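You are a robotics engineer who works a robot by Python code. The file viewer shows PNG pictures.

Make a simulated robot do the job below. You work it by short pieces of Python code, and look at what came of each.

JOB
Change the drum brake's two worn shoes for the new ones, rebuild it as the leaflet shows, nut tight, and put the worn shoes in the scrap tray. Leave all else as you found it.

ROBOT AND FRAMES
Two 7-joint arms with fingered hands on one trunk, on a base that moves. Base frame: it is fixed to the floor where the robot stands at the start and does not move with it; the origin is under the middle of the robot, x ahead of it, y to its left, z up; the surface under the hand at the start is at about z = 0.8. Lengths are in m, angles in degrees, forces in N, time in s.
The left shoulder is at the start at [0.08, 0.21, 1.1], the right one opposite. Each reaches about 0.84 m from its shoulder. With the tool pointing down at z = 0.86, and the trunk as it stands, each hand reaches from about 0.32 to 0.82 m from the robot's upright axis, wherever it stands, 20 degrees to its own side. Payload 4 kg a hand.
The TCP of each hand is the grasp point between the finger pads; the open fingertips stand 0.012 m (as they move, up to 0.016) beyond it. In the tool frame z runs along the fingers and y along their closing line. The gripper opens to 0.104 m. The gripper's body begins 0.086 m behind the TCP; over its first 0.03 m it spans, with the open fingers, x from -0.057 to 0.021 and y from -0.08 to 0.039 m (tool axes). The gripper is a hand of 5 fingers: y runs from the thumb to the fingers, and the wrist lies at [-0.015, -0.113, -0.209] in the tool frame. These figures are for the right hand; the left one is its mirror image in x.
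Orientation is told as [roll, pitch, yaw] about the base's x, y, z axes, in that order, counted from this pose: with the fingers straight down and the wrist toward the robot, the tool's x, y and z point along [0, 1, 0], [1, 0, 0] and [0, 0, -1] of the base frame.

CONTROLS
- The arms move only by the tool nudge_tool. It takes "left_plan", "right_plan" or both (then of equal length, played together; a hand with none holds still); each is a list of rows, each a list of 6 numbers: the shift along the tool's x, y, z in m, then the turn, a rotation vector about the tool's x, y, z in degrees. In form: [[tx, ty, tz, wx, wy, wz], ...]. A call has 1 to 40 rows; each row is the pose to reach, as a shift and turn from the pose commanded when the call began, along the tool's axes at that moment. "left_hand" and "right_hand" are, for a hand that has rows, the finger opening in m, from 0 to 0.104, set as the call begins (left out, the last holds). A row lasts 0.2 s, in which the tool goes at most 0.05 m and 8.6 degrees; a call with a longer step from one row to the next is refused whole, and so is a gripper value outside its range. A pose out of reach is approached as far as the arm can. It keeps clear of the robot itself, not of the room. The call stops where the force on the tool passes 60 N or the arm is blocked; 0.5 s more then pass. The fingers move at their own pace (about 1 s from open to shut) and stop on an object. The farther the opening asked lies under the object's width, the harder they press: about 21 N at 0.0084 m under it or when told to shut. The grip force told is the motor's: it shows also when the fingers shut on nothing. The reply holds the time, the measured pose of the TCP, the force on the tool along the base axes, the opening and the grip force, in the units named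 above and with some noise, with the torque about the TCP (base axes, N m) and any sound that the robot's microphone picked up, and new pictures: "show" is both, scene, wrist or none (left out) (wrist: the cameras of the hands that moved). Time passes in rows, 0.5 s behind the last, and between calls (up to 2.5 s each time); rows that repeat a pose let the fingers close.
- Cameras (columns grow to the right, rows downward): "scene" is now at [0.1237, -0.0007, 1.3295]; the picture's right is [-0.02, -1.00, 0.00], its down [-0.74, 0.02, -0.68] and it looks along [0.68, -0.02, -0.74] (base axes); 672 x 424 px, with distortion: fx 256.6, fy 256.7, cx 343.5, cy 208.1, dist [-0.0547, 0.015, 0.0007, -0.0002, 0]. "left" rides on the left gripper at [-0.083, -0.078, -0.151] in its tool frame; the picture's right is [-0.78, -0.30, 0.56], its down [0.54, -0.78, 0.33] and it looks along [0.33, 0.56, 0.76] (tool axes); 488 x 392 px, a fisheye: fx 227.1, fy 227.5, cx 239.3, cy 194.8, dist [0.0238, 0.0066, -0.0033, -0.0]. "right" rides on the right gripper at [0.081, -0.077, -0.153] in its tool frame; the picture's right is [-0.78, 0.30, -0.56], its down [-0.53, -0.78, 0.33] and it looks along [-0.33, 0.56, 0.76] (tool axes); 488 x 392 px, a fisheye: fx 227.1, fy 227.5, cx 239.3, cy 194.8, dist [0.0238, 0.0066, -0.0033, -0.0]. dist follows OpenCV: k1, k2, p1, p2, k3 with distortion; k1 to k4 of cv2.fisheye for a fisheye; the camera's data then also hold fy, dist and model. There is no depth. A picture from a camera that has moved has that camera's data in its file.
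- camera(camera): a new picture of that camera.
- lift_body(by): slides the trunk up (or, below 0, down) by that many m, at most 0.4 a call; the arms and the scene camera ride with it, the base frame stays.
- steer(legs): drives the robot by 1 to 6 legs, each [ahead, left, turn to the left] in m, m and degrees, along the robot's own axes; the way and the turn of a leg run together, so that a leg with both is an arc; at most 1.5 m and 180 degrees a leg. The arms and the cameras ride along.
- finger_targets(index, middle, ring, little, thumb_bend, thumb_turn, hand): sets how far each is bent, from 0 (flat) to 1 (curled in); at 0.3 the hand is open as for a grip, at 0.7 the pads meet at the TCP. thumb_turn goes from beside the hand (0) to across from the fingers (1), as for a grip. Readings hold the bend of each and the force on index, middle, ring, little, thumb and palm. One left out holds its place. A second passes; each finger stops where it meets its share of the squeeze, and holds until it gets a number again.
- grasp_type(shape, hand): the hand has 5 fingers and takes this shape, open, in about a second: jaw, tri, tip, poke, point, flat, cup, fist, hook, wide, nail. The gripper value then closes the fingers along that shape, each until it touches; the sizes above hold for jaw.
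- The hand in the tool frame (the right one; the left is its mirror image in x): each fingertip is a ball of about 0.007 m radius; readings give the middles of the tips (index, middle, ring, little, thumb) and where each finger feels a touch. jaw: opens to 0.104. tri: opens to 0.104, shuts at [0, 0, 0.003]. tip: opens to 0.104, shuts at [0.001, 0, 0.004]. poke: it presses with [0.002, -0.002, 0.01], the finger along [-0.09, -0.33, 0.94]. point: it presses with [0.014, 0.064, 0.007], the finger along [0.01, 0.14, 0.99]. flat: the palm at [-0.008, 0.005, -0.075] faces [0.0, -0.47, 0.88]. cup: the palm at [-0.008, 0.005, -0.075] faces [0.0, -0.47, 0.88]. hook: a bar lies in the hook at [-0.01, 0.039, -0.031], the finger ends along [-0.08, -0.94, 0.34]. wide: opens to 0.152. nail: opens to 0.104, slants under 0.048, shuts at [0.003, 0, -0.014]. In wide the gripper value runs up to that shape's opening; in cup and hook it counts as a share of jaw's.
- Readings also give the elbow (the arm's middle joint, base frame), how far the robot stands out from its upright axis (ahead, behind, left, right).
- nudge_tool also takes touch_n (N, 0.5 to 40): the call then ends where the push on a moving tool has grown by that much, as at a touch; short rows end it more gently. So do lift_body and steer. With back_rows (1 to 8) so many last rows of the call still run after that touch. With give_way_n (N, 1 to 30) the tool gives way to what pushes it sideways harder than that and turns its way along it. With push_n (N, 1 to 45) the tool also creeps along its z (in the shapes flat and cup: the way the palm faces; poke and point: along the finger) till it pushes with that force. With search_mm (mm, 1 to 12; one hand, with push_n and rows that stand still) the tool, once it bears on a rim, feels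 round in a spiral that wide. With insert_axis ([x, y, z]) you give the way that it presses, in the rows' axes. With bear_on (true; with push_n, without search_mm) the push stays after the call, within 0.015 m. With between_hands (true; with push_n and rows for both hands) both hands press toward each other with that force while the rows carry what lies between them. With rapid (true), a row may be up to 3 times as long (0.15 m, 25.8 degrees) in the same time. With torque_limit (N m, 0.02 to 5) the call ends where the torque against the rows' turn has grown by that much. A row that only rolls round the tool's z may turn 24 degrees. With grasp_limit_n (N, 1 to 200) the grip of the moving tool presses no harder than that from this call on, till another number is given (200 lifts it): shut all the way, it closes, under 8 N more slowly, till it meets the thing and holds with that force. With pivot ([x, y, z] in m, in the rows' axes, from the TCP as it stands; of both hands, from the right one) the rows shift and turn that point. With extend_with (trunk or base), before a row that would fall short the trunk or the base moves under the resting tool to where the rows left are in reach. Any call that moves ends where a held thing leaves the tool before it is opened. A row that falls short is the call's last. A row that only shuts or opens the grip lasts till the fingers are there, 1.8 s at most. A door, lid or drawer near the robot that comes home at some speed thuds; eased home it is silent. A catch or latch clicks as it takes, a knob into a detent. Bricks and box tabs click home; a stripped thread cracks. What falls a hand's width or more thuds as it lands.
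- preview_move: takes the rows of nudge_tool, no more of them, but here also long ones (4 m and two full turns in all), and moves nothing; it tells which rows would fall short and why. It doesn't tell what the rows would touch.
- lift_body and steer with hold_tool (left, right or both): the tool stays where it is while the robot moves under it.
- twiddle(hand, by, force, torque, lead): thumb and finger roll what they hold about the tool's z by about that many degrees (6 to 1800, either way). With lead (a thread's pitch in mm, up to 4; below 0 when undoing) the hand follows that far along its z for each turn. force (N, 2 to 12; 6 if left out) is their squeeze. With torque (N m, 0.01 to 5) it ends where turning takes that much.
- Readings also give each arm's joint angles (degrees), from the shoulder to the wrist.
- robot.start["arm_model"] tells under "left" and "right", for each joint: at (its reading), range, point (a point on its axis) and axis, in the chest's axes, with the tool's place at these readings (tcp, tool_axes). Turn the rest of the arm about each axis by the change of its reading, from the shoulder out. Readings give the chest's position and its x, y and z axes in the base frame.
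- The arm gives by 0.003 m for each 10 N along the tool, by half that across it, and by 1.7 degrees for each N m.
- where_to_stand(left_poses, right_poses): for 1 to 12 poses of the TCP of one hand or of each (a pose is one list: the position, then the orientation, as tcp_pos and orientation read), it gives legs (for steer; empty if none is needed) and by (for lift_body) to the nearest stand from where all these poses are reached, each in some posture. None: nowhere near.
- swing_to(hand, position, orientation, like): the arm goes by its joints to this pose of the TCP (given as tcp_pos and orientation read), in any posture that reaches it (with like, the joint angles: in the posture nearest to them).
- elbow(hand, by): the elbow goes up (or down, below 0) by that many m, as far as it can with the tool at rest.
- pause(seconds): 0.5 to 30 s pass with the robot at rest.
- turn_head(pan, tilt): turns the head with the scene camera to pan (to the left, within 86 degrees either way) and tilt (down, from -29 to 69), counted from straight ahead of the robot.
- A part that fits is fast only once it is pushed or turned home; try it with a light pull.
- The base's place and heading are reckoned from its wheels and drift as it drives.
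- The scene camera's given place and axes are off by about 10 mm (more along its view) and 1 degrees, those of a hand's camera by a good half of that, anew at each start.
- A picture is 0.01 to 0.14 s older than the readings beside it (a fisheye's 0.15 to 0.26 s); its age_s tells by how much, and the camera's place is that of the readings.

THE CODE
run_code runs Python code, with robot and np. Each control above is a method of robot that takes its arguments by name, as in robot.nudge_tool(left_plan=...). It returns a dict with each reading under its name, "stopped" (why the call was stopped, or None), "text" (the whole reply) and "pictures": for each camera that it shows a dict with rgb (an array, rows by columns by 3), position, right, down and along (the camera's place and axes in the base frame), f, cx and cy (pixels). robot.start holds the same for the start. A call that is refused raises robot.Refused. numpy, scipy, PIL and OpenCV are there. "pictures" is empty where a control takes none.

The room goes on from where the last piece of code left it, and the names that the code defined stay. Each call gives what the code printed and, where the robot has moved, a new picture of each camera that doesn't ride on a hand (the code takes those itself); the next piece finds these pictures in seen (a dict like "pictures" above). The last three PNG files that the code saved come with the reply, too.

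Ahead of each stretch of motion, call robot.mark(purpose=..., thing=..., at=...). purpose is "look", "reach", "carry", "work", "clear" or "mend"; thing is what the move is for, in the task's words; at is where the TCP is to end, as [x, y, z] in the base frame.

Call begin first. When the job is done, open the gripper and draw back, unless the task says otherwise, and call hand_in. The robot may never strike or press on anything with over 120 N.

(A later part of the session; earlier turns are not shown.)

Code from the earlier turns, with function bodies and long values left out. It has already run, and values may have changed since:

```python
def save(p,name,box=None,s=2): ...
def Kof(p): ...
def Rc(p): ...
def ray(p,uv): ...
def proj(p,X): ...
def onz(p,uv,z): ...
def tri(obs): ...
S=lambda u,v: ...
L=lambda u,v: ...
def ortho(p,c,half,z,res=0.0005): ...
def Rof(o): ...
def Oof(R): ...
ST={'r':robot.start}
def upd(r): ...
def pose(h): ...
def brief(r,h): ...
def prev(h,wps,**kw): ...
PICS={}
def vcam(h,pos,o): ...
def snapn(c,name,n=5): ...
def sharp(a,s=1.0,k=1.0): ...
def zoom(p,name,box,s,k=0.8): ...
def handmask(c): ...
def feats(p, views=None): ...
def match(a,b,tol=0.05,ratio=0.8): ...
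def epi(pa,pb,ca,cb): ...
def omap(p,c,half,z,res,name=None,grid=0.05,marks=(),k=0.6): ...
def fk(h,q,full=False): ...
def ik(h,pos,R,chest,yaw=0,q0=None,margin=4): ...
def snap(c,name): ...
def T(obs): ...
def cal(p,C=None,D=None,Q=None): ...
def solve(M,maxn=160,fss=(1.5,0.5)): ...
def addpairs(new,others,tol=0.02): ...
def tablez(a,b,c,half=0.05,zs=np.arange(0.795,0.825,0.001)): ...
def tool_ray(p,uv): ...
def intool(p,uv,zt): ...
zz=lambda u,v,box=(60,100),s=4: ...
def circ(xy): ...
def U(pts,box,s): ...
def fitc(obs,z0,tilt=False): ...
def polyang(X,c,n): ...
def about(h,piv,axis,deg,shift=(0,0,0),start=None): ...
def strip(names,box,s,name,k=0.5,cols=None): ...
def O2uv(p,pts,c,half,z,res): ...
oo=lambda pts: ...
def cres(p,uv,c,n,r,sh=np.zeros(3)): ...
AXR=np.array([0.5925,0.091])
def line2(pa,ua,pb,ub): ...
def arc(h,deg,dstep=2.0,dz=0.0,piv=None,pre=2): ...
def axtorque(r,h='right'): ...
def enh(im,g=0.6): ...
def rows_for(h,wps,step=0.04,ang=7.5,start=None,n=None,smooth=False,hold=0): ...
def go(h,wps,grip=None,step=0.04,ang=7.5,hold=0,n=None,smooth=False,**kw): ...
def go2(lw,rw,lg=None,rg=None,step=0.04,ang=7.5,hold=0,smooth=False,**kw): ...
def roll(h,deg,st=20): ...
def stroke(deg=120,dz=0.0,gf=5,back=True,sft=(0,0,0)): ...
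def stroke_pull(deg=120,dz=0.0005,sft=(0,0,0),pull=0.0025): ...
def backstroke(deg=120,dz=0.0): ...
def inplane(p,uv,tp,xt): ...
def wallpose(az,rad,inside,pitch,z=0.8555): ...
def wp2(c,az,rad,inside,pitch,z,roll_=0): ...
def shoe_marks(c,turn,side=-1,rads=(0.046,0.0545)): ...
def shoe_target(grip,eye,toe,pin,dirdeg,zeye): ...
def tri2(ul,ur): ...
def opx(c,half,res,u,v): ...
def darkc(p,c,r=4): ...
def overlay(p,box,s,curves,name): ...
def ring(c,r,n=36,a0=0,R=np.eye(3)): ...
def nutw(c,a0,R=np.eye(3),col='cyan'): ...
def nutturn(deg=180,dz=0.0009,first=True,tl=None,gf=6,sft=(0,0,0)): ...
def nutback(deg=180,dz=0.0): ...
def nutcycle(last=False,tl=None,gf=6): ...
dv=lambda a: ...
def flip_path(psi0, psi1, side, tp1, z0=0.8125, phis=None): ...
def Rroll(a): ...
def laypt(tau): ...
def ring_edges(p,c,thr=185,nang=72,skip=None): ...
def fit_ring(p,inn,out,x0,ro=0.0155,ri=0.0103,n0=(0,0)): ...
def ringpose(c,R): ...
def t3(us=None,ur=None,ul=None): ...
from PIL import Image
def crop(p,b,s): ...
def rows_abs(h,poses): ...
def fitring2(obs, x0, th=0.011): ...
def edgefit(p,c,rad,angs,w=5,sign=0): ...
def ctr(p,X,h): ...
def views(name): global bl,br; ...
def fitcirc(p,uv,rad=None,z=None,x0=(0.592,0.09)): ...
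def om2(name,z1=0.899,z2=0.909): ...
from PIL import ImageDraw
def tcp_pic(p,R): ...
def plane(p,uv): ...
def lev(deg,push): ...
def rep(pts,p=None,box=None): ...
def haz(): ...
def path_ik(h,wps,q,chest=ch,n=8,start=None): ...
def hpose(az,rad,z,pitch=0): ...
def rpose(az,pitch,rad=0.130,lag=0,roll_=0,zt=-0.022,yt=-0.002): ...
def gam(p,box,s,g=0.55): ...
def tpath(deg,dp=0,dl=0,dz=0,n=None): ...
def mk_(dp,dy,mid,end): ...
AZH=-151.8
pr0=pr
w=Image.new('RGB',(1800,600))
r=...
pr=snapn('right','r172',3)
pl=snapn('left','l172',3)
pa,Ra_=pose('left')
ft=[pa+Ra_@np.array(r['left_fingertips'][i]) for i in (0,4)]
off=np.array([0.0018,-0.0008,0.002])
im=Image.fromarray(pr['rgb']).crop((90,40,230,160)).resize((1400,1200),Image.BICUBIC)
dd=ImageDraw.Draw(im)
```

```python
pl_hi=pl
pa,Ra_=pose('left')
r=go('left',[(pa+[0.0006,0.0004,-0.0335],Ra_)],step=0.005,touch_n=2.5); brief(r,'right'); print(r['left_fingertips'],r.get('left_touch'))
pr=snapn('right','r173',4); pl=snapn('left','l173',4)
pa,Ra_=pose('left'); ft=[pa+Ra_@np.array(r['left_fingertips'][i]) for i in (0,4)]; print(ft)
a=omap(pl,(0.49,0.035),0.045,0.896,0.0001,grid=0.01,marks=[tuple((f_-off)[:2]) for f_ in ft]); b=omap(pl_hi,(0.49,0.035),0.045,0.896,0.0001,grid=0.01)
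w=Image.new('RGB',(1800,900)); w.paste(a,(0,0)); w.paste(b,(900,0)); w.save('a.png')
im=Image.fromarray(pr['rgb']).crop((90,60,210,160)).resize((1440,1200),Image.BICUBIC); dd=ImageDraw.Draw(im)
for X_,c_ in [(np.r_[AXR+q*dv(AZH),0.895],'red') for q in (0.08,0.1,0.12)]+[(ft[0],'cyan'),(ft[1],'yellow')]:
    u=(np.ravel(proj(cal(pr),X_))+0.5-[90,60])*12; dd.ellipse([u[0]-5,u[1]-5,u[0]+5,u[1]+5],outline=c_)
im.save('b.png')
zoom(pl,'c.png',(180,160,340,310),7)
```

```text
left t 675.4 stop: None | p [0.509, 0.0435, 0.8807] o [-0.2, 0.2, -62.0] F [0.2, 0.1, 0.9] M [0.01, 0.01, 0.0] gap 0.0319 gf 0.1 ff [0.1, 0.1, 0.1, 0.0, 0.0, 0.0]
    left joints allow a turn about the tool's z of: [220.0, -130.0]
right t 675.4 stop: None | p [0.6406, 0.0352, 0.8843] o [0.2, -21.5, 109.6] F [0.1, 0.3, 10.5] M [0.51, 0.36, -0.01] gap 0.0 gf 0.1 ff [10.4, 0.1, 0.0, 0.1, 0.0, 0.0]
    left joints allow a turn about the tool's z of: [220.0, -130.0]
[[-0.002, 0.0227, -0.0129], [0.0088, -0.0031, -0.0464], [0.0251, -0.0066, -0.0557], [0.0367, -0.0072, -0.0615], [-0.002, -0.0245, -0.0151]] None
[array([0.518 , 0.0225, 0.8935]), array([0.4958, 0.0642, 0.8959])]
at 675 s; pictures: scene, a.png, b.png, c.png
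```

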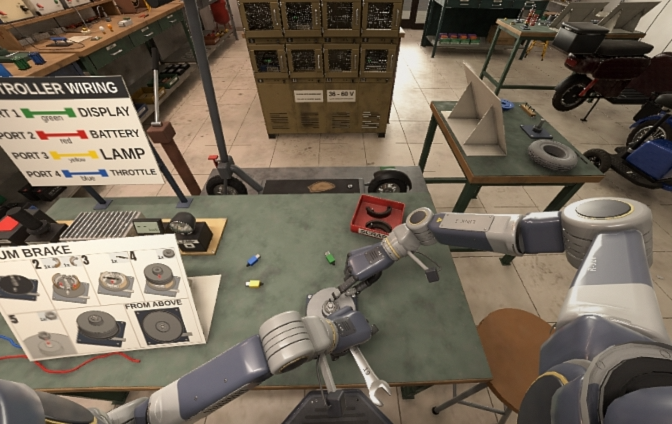

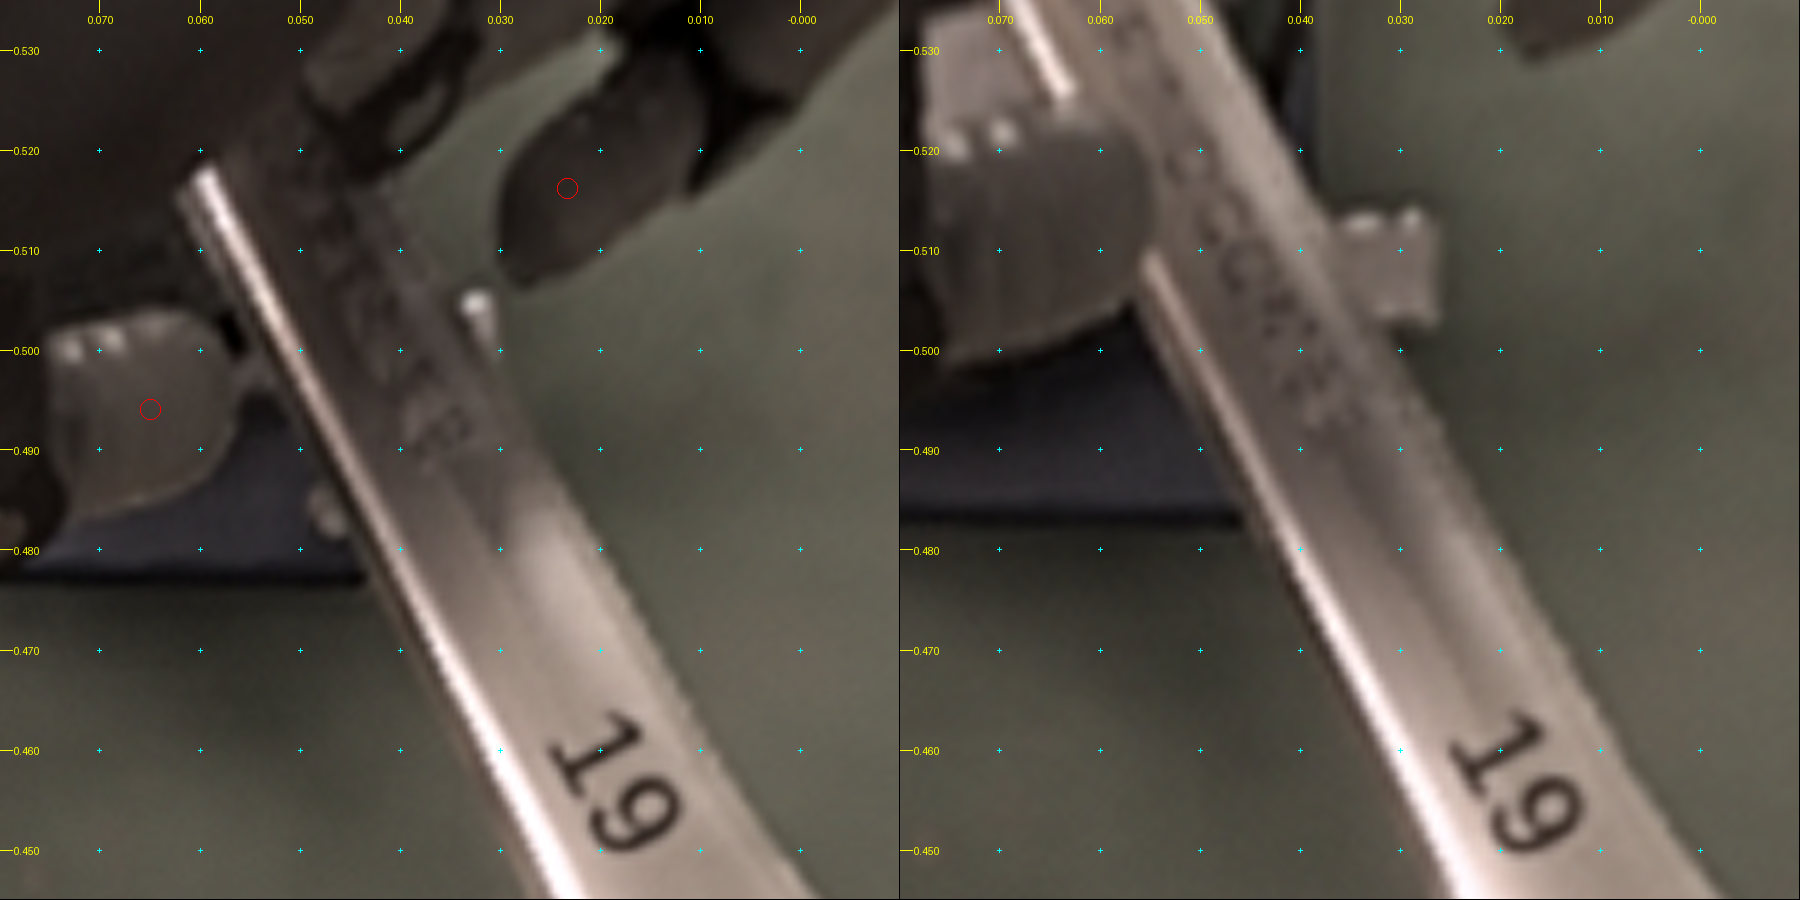

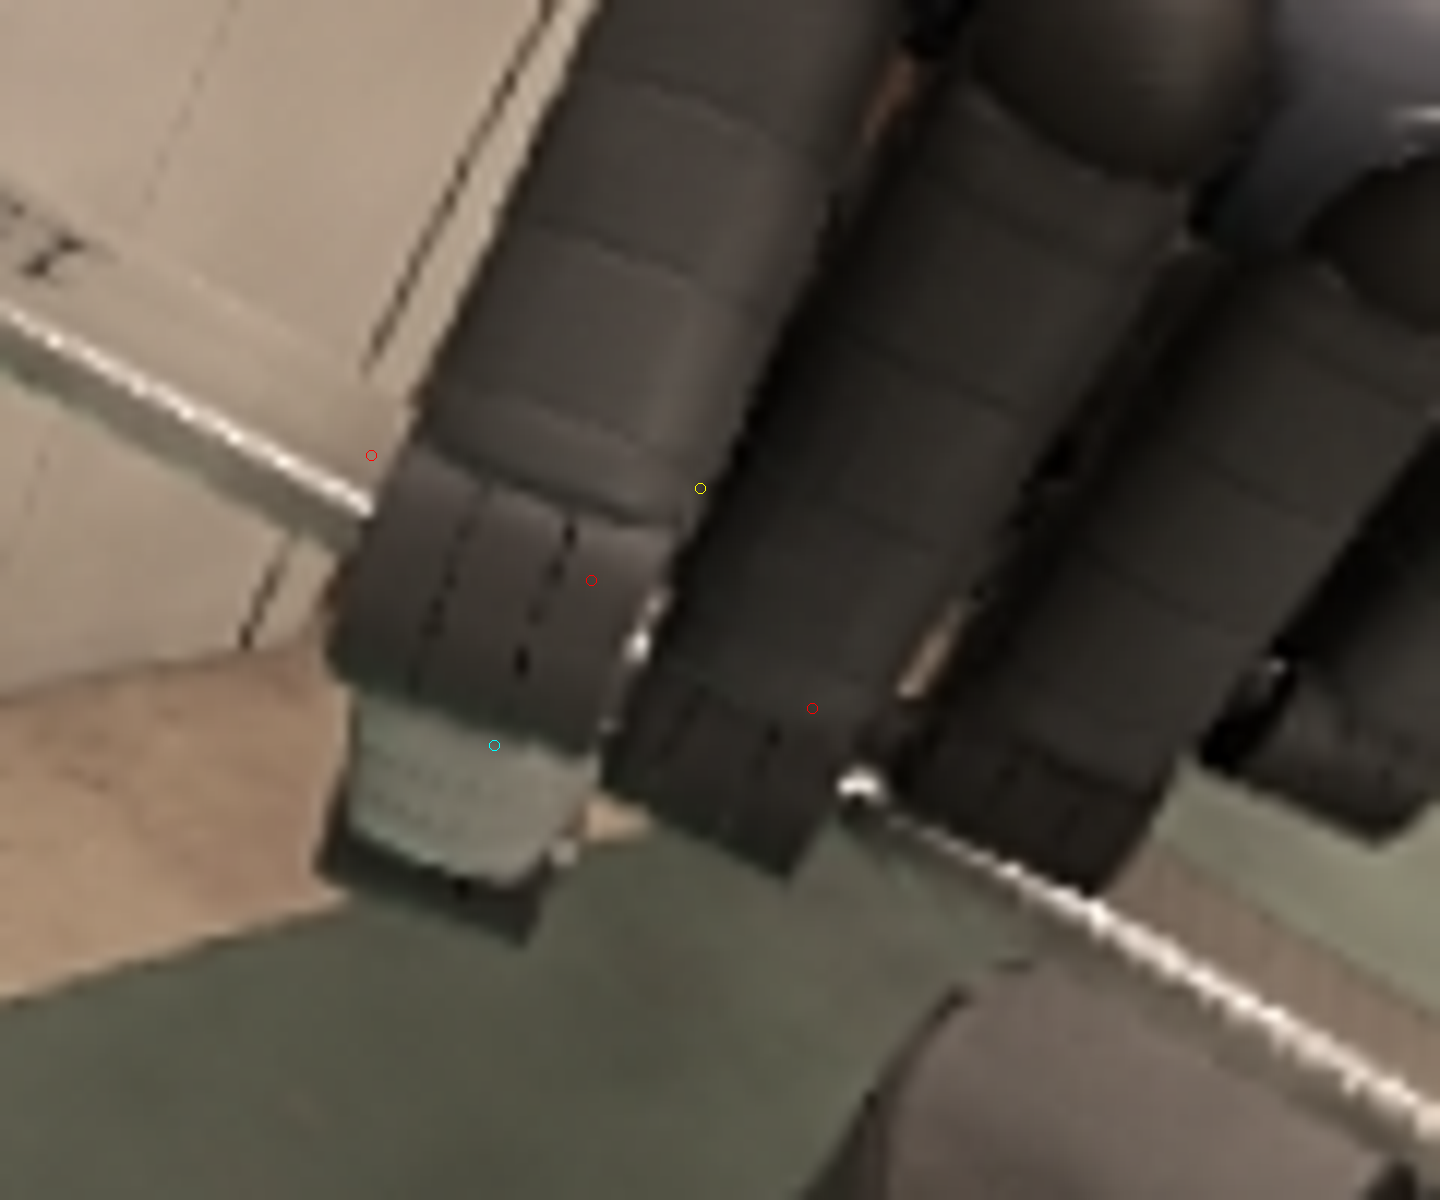

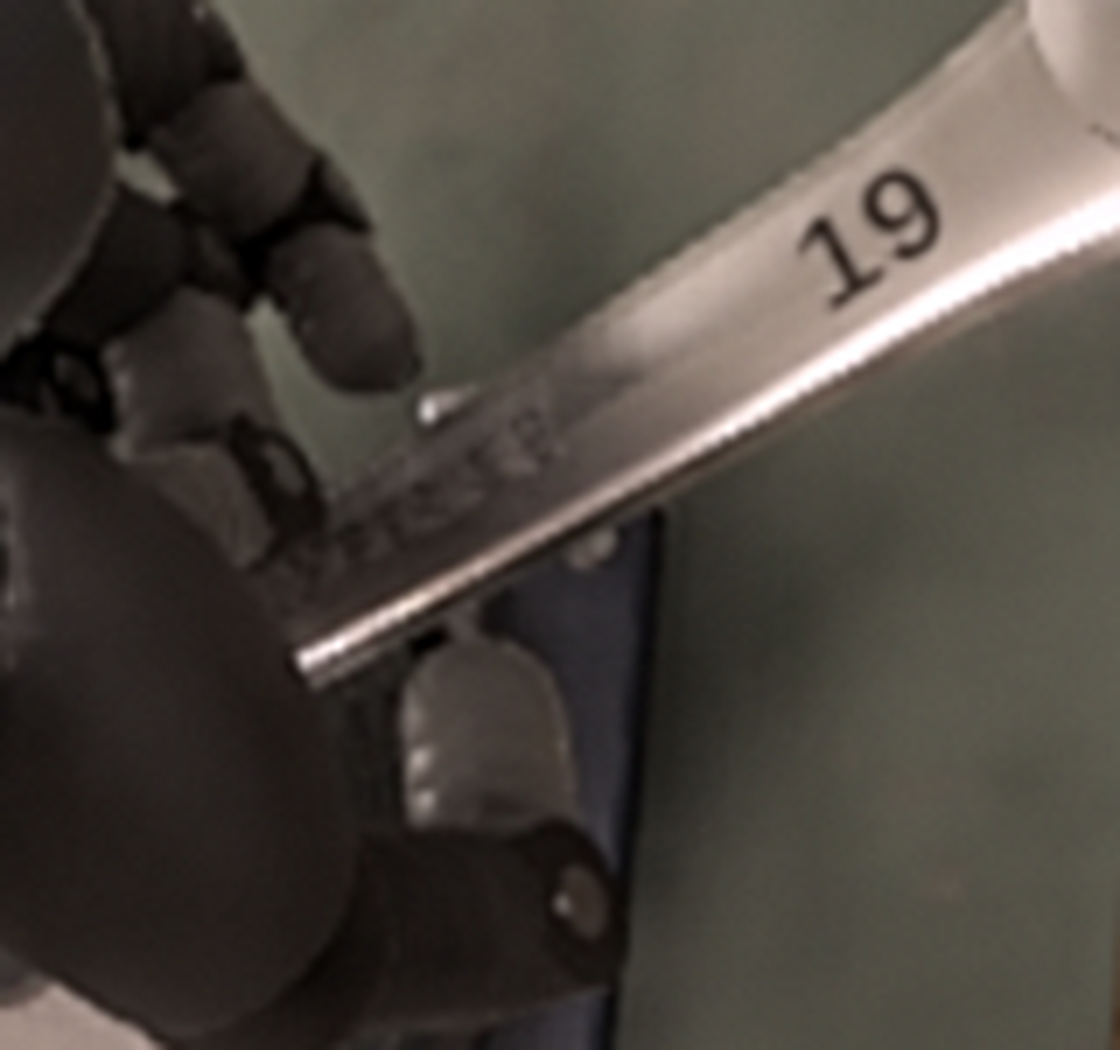

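```python
robot.mark(purpose='reach',thing='spanner',at=[0.509,0.0435,0.880])
r=upd(robot.nudge_tool(left_plan=[[0,0.0004,0.0008,0,0,0]]*8,left_hand=0.0,grasp_limit_n=12)); brief(r,'left'); brief(r,'right'); print(r['left_fingertips'],r.get('left_touch'))
pr=snapn('right','r174',3); pl=snapn('left','l174',4)
zoom(pl,'c.png',(180,160,340,310),7); views('v174')
```

```text
left t 677.7 stop: None | p [0.5106, 0.0438, 0.8787] o [-0.3, 0.2, -62.0] F [-0.1, 0.9, 0.5] M [0.03, 0.05, 0.01] gap 0.0121 gf 11.6 ff [12.9, 0.1, 0.1, 0.0, 13.0, 0.1]
    left joints allow a turn about the tool's z of: [220.0, -130.0]
right t 677.7 stop: None | p [0.6409, 0.0356, 0.8843] o [0.3, -21.5, 109.6] F [0.0, 0.1, 10.1] M [0.52, 0.37, -0.04] gap 0.096 gf 0.0 ff [10.1, 0.1, 0.0, 0.1, 0.0, 0.0]
    left joints allow a turn about the tool's z of: [220.0, -130.0]
[[-0.0033, 0.0125, -0.013], [0.0092, -0.0024, -0.0583], [0.025, -0.006, -0.0649], [0.0371, -0.005, -0.0699], [-0.0029, -0.0148, -0.015]] [[-0.0028, 0.0082, -0.0143], None, None, None, [-0.0029, -0.0102, -0.0144]]
at 678 s; pictures: scene, c.png, v174_z.png, v174_w.png
```

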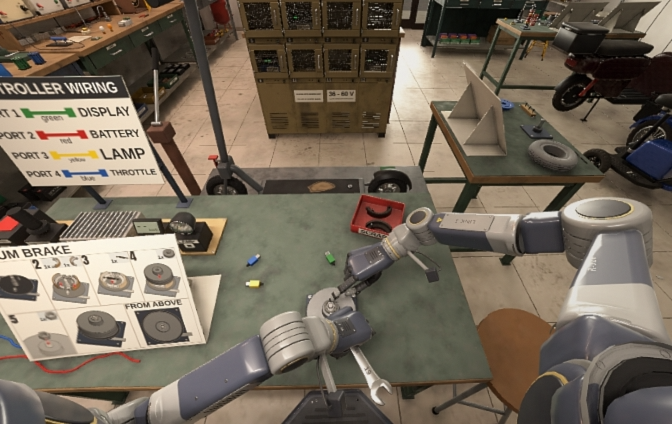

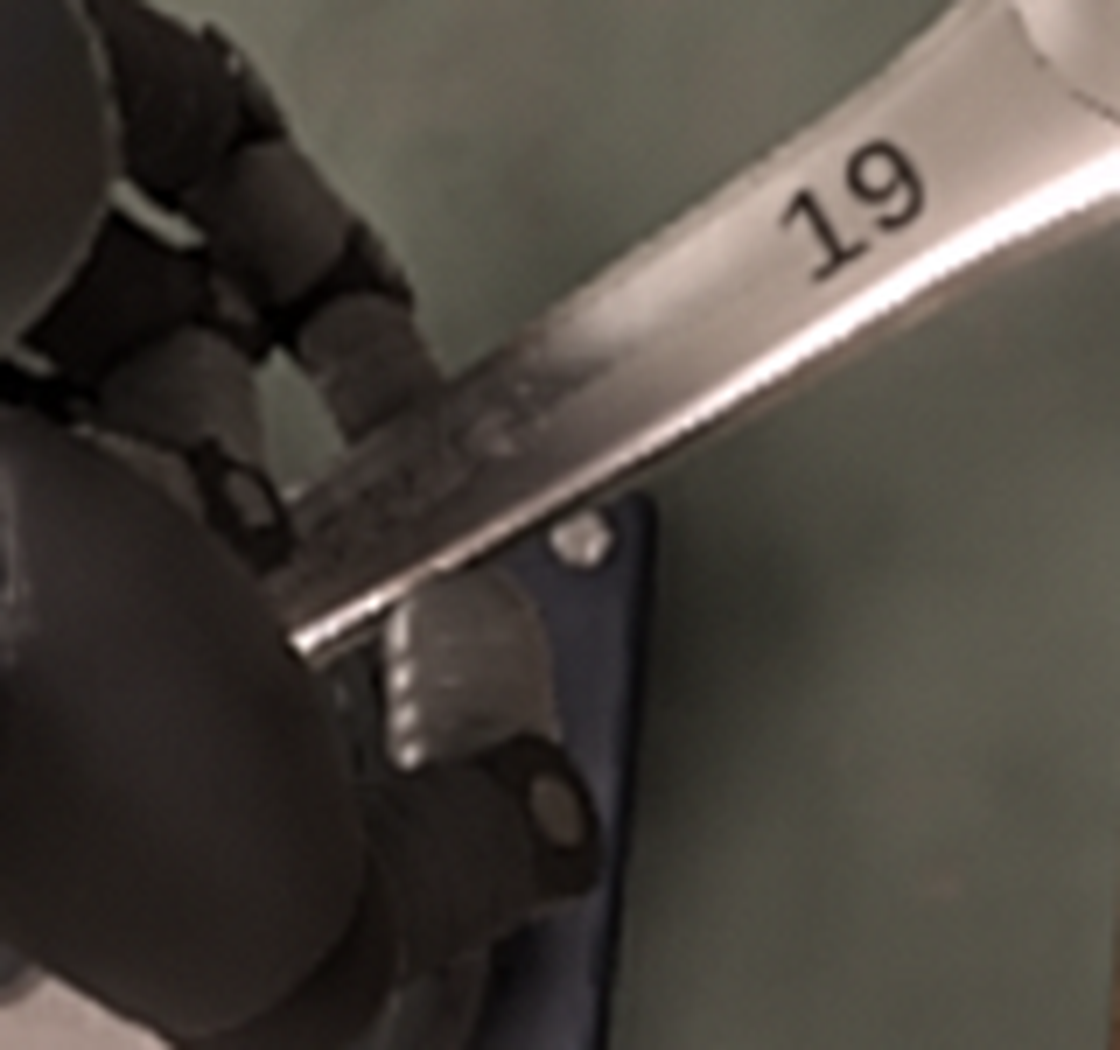

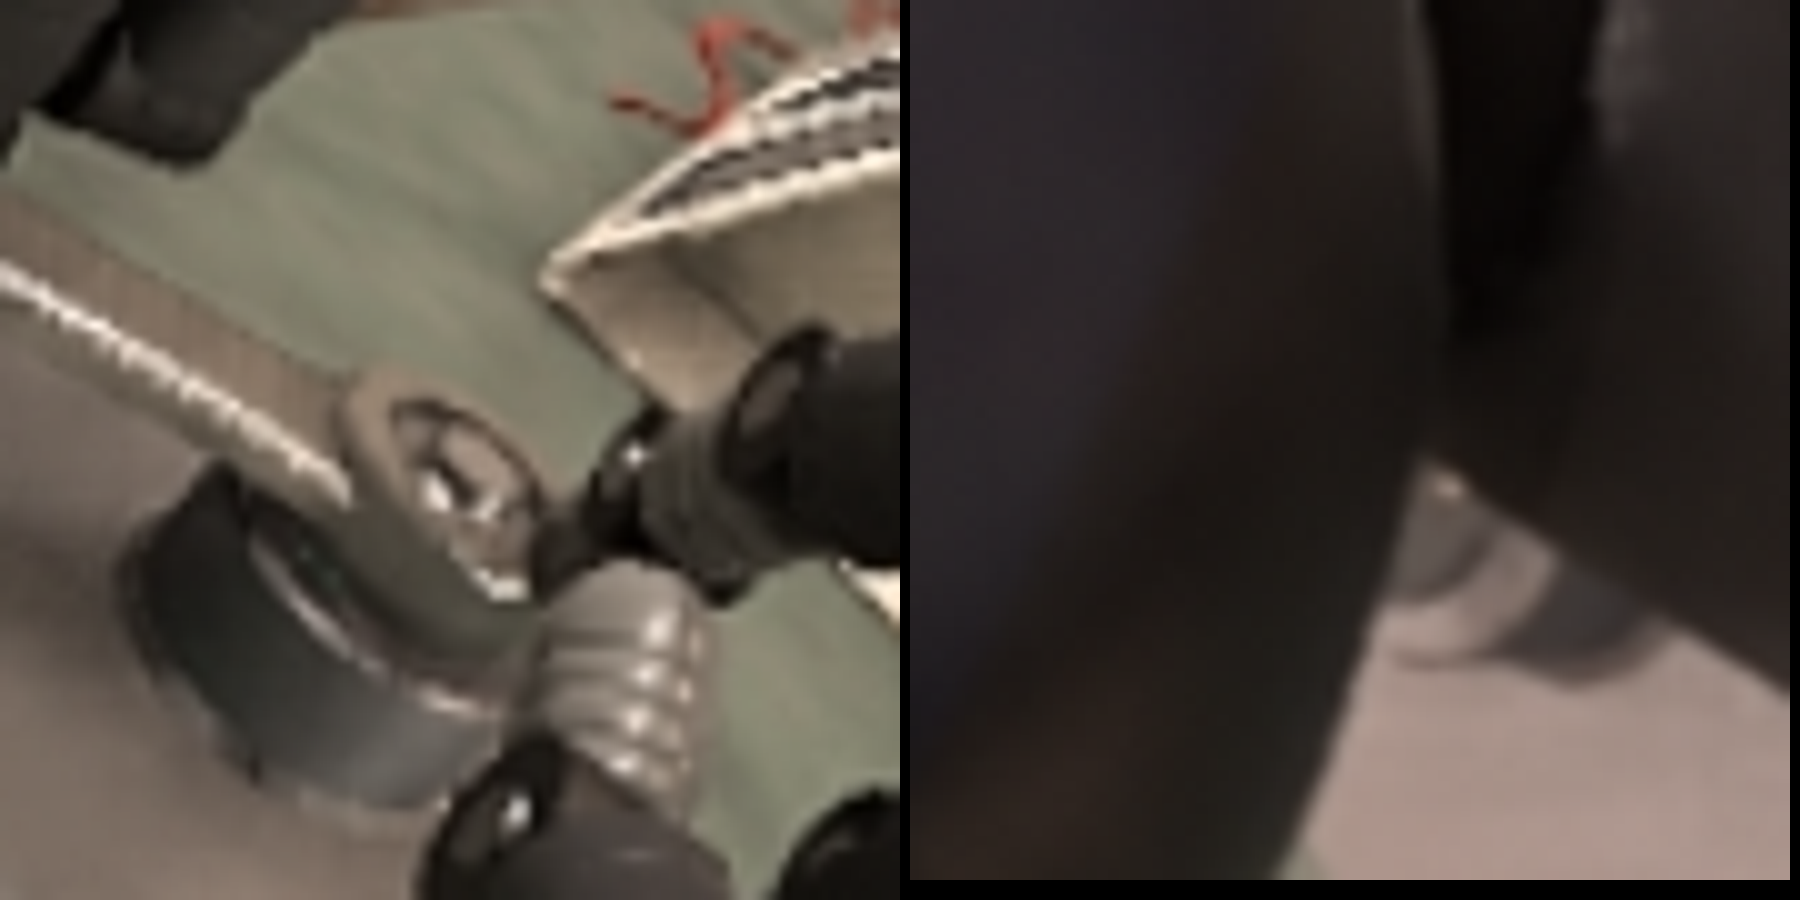

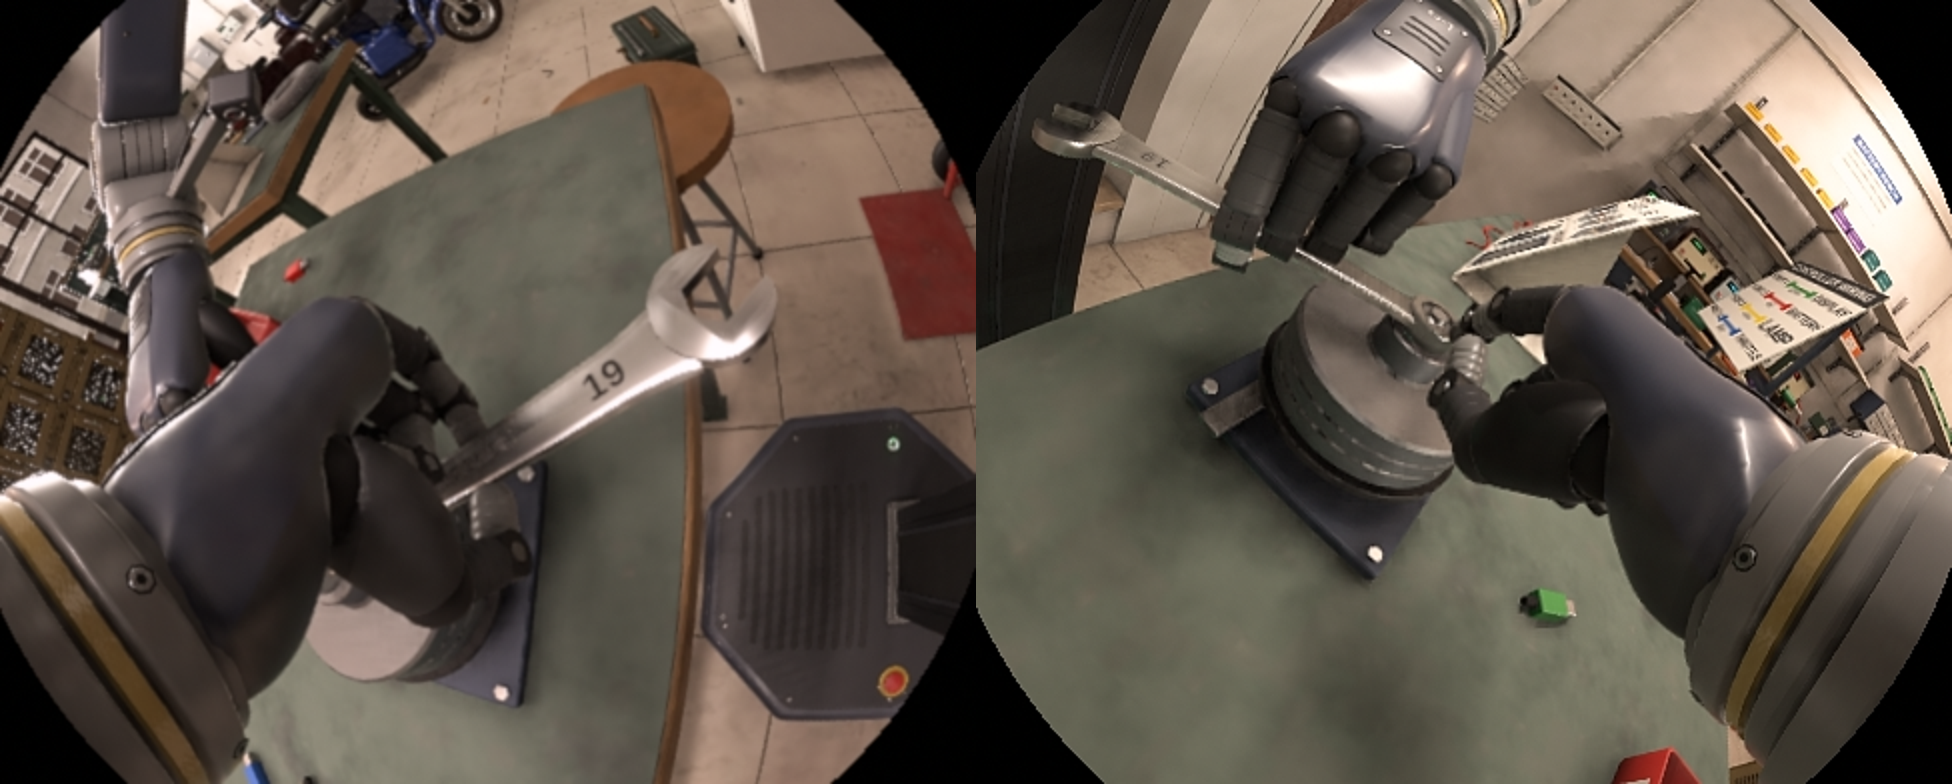

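```python
pa,Ra_=pose('right')
robot.mark(purpose='clear',thing='spanner',at=[float(v) for v in pa+[0.02,-0.025,0.03]])
r=go('right',[(pa+[0.001,-0.001,0.014],Ra_),(pa+[0.02,-0.025,0.03],Ra_)],step=0.012,smooth=True); brief(r,'left')
pa,Ra_=pose('left'); PIN=np.array([-0.003,-0.001,-0.0143]); pv_=pa+Ra_@PIN
robot.mark(purpose='carry',thing='spanner',at=[float(v) for v in pa+[0,0,0.02]])
yax=Ra_[:,1]
# sign so that the ring end (tool +x) goes up
sg=1 if (np.cross(yax,Ra_[:,0]))[2]>0 else -1
wps=[about('left',pv_,yax,sg*1.0*min(1,k/2),(0,0,0.0015*k),start=(pa,Ra_)) for k in range(1,7)]
r=upd(robot.nudge_tool(left_plan=rows_abs('left',wps),touch_n=3.2)); brief(r,'left'); print(r['left_fingertips'][0],r.get('left_touch'))
pr=snapn('right','r175',3); pl=snapn('left','l175',3); views('v175')
```

```text
right t 680.0 stop: None | p [0.6621, 0.0106, 0.9095] o [-0.2, -20.2, 109.9] F [0.4, -1.0, 0.3] M [0.01, 0.01, 0.02] gap 0.096 gf 0.0 ff [0.0, 0.0, 0.0, 0.1, 0.1, 0.0]
    right joints allow a turn about the tool's z of: [260.0, -250.0]
left t 680.0 stop: None | p [0.5105, 0.0434, 0.8784] o [-0.2, 0.1, -62.0] F [-1.8, 1.4, 0.0] M [-0.02, -0.06, -0.01] gap 0.0 gf 12.2 ff [0.0, 0.1, 0.0, 0.0, 0.0, 0.0]
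    right joints allow a turn about the tool's z of: [260.0, -250.0]
left t 681.4 stop: stopped in row 4 (left hand): the force on the tool changed by as much as was asked; the commanded pose now lies on the row's line, as far along as the tool got | p [0.5103, 0.0435, 0.8803] o [0.8, -0.1, -62.0] F [-0.8, 1.3, -0.4] M [-0.03, -0.06, -0.03] gap 0.0 gf 12.0 ff [0.1, 0.0, 0.1, 0.1, 0.0, 0.0]
    left joints allow a turn about the tool's z of: [220.0, -130.0] / stopped in row 4 (left hand): the force on the tool changed by as much as was asked; the commanded pose now lies on the row's line, as far along as the tool got
[-0.0042, 0.0018, -0.0141] None
at 681 s; pictures: scene, v175_z.png, v175_w.png
```

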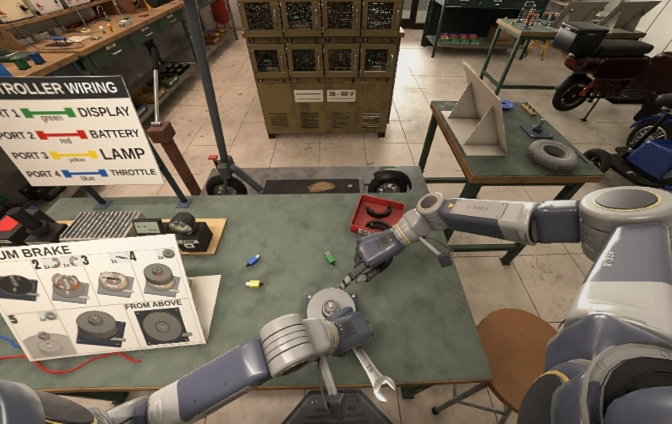

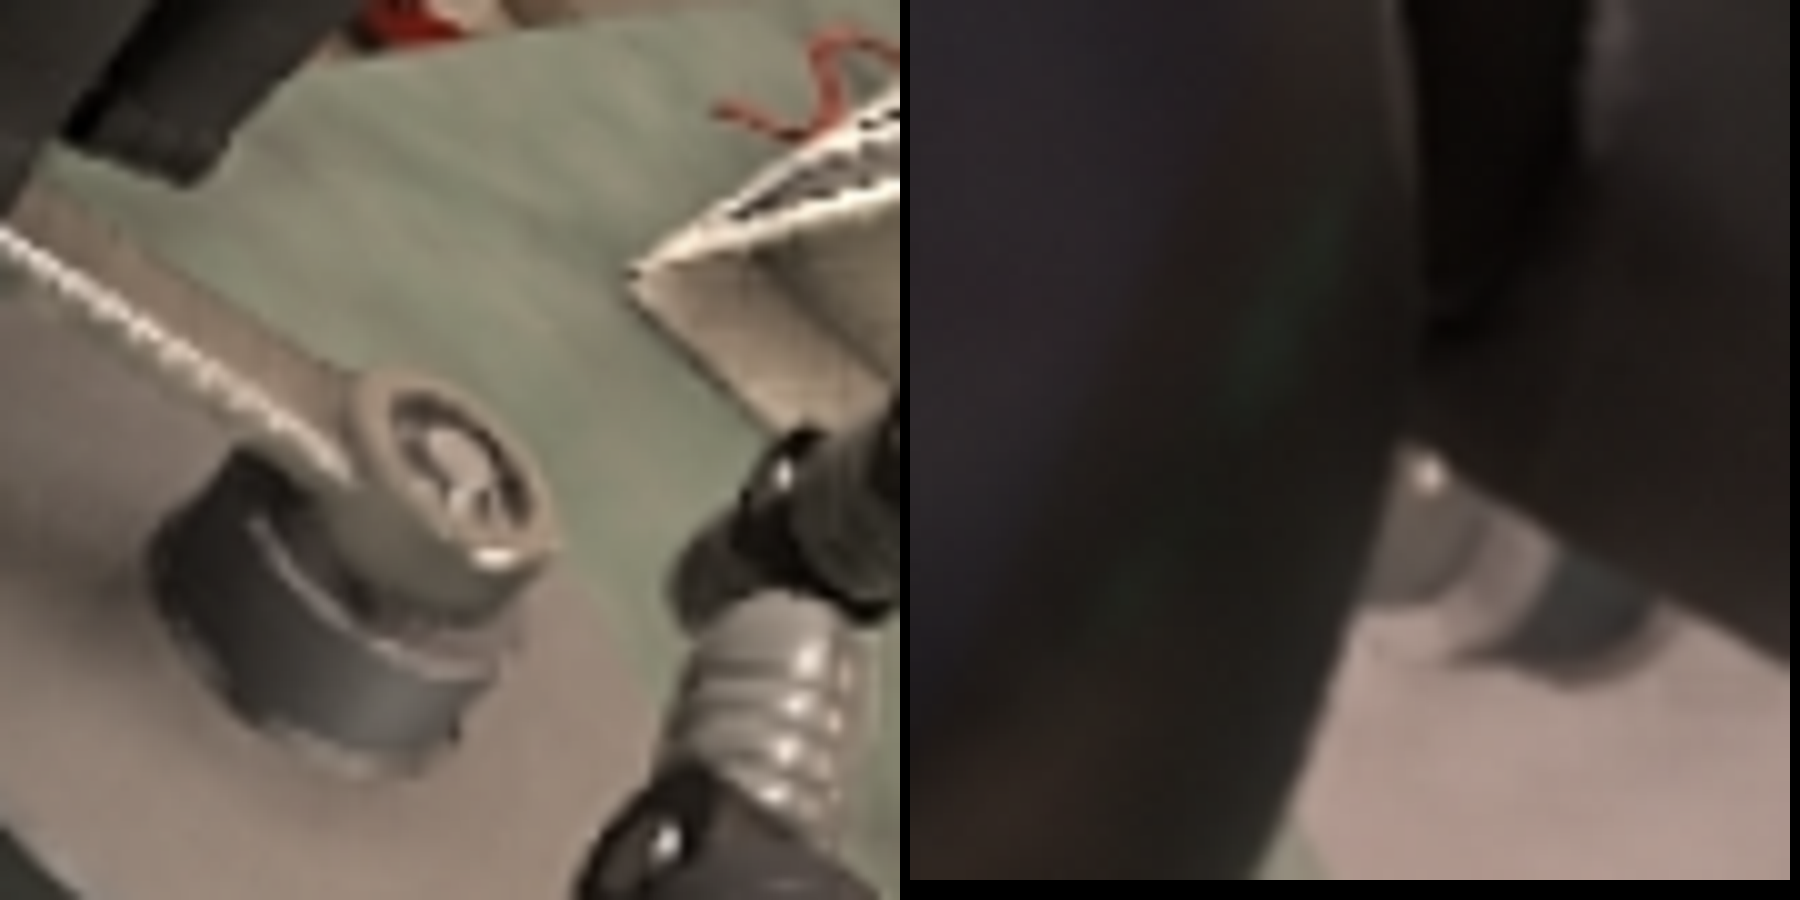

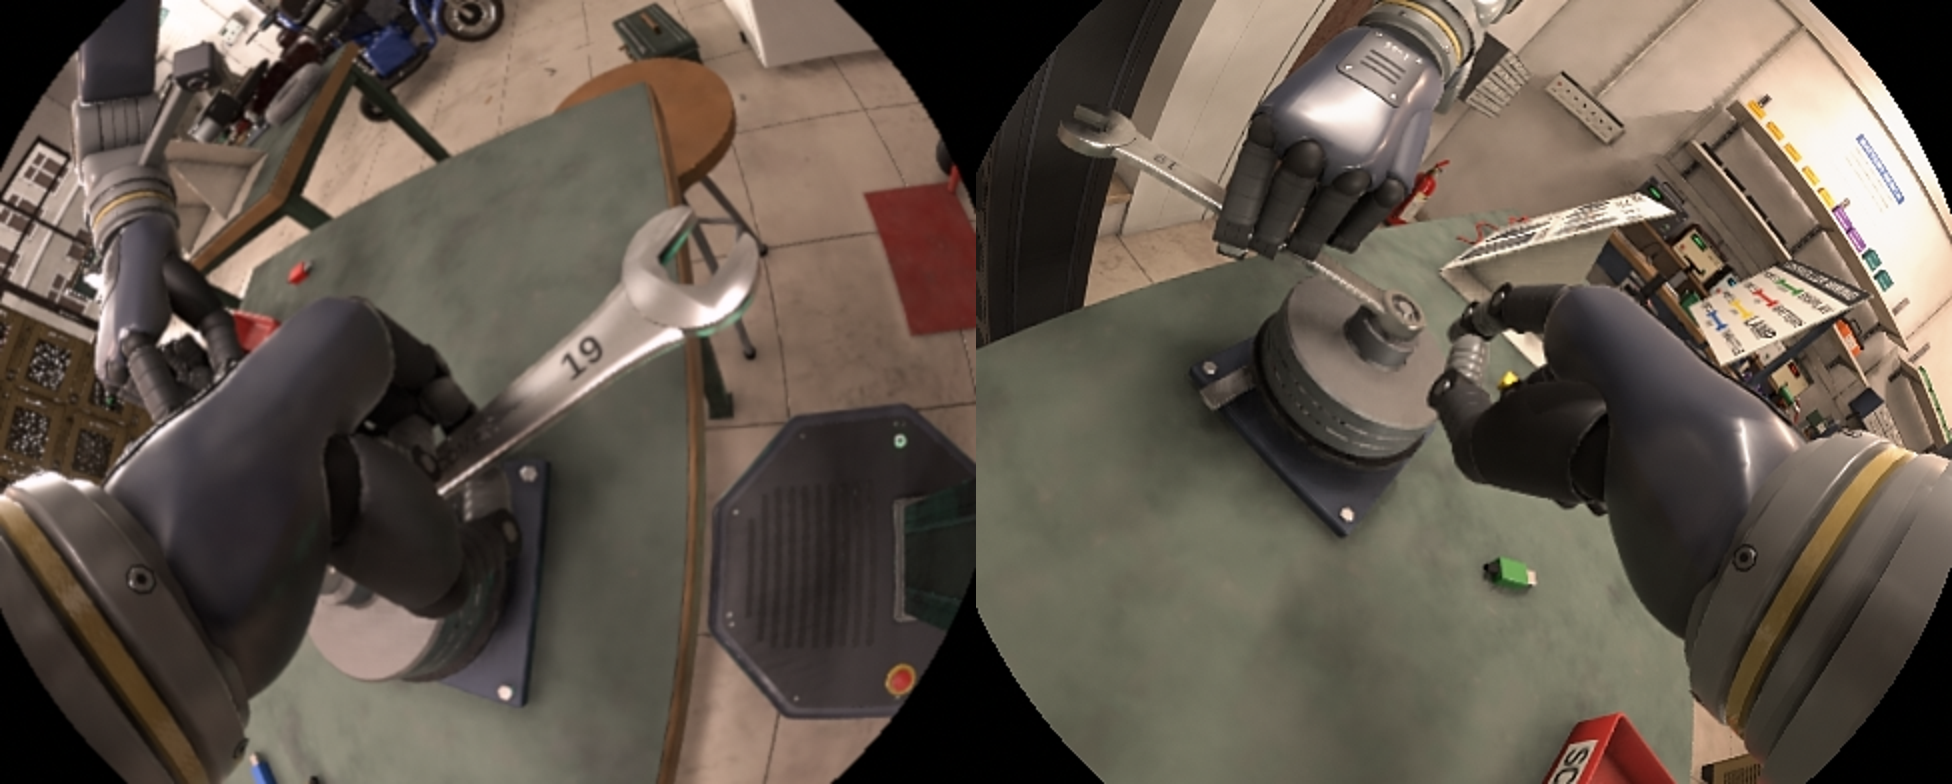

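```python
ps=snapn('scene','s175',3); pr=snapn('right','r175b',5); pl=snapn('left','l175b',5)
zoom(pl,'c.png',(190,90,400,300),6)
zoom(pr,'d.png',(30,35,240,195),7)
print(ST['r']['left_fingertips'],ST['r']['left_bend'])
w=Image.new('RGB',(1800,900))
for i,k in enumerate(('r174','r175b')):
    P_=PICS[k]; w.paste(gam(P_,ctr(P_,(0.592,0.089,0.893),30),15,0.8),(i*900,0))
w.save('e.png')
```

```text
[[-0.0042, 0.0018, -0.0141], [0.0095, -0.0029, -0.0585], [0.0247, -0.0043, -0.0662], [0.0367, -0.0052, -0.0709], [-0.0029, -0.0089, -0.0147]] [0.77, 1.0, 1.0, 1.0, 0.5, 1.0]
at 681 s; pictures: c.png, d.png, e.png
```

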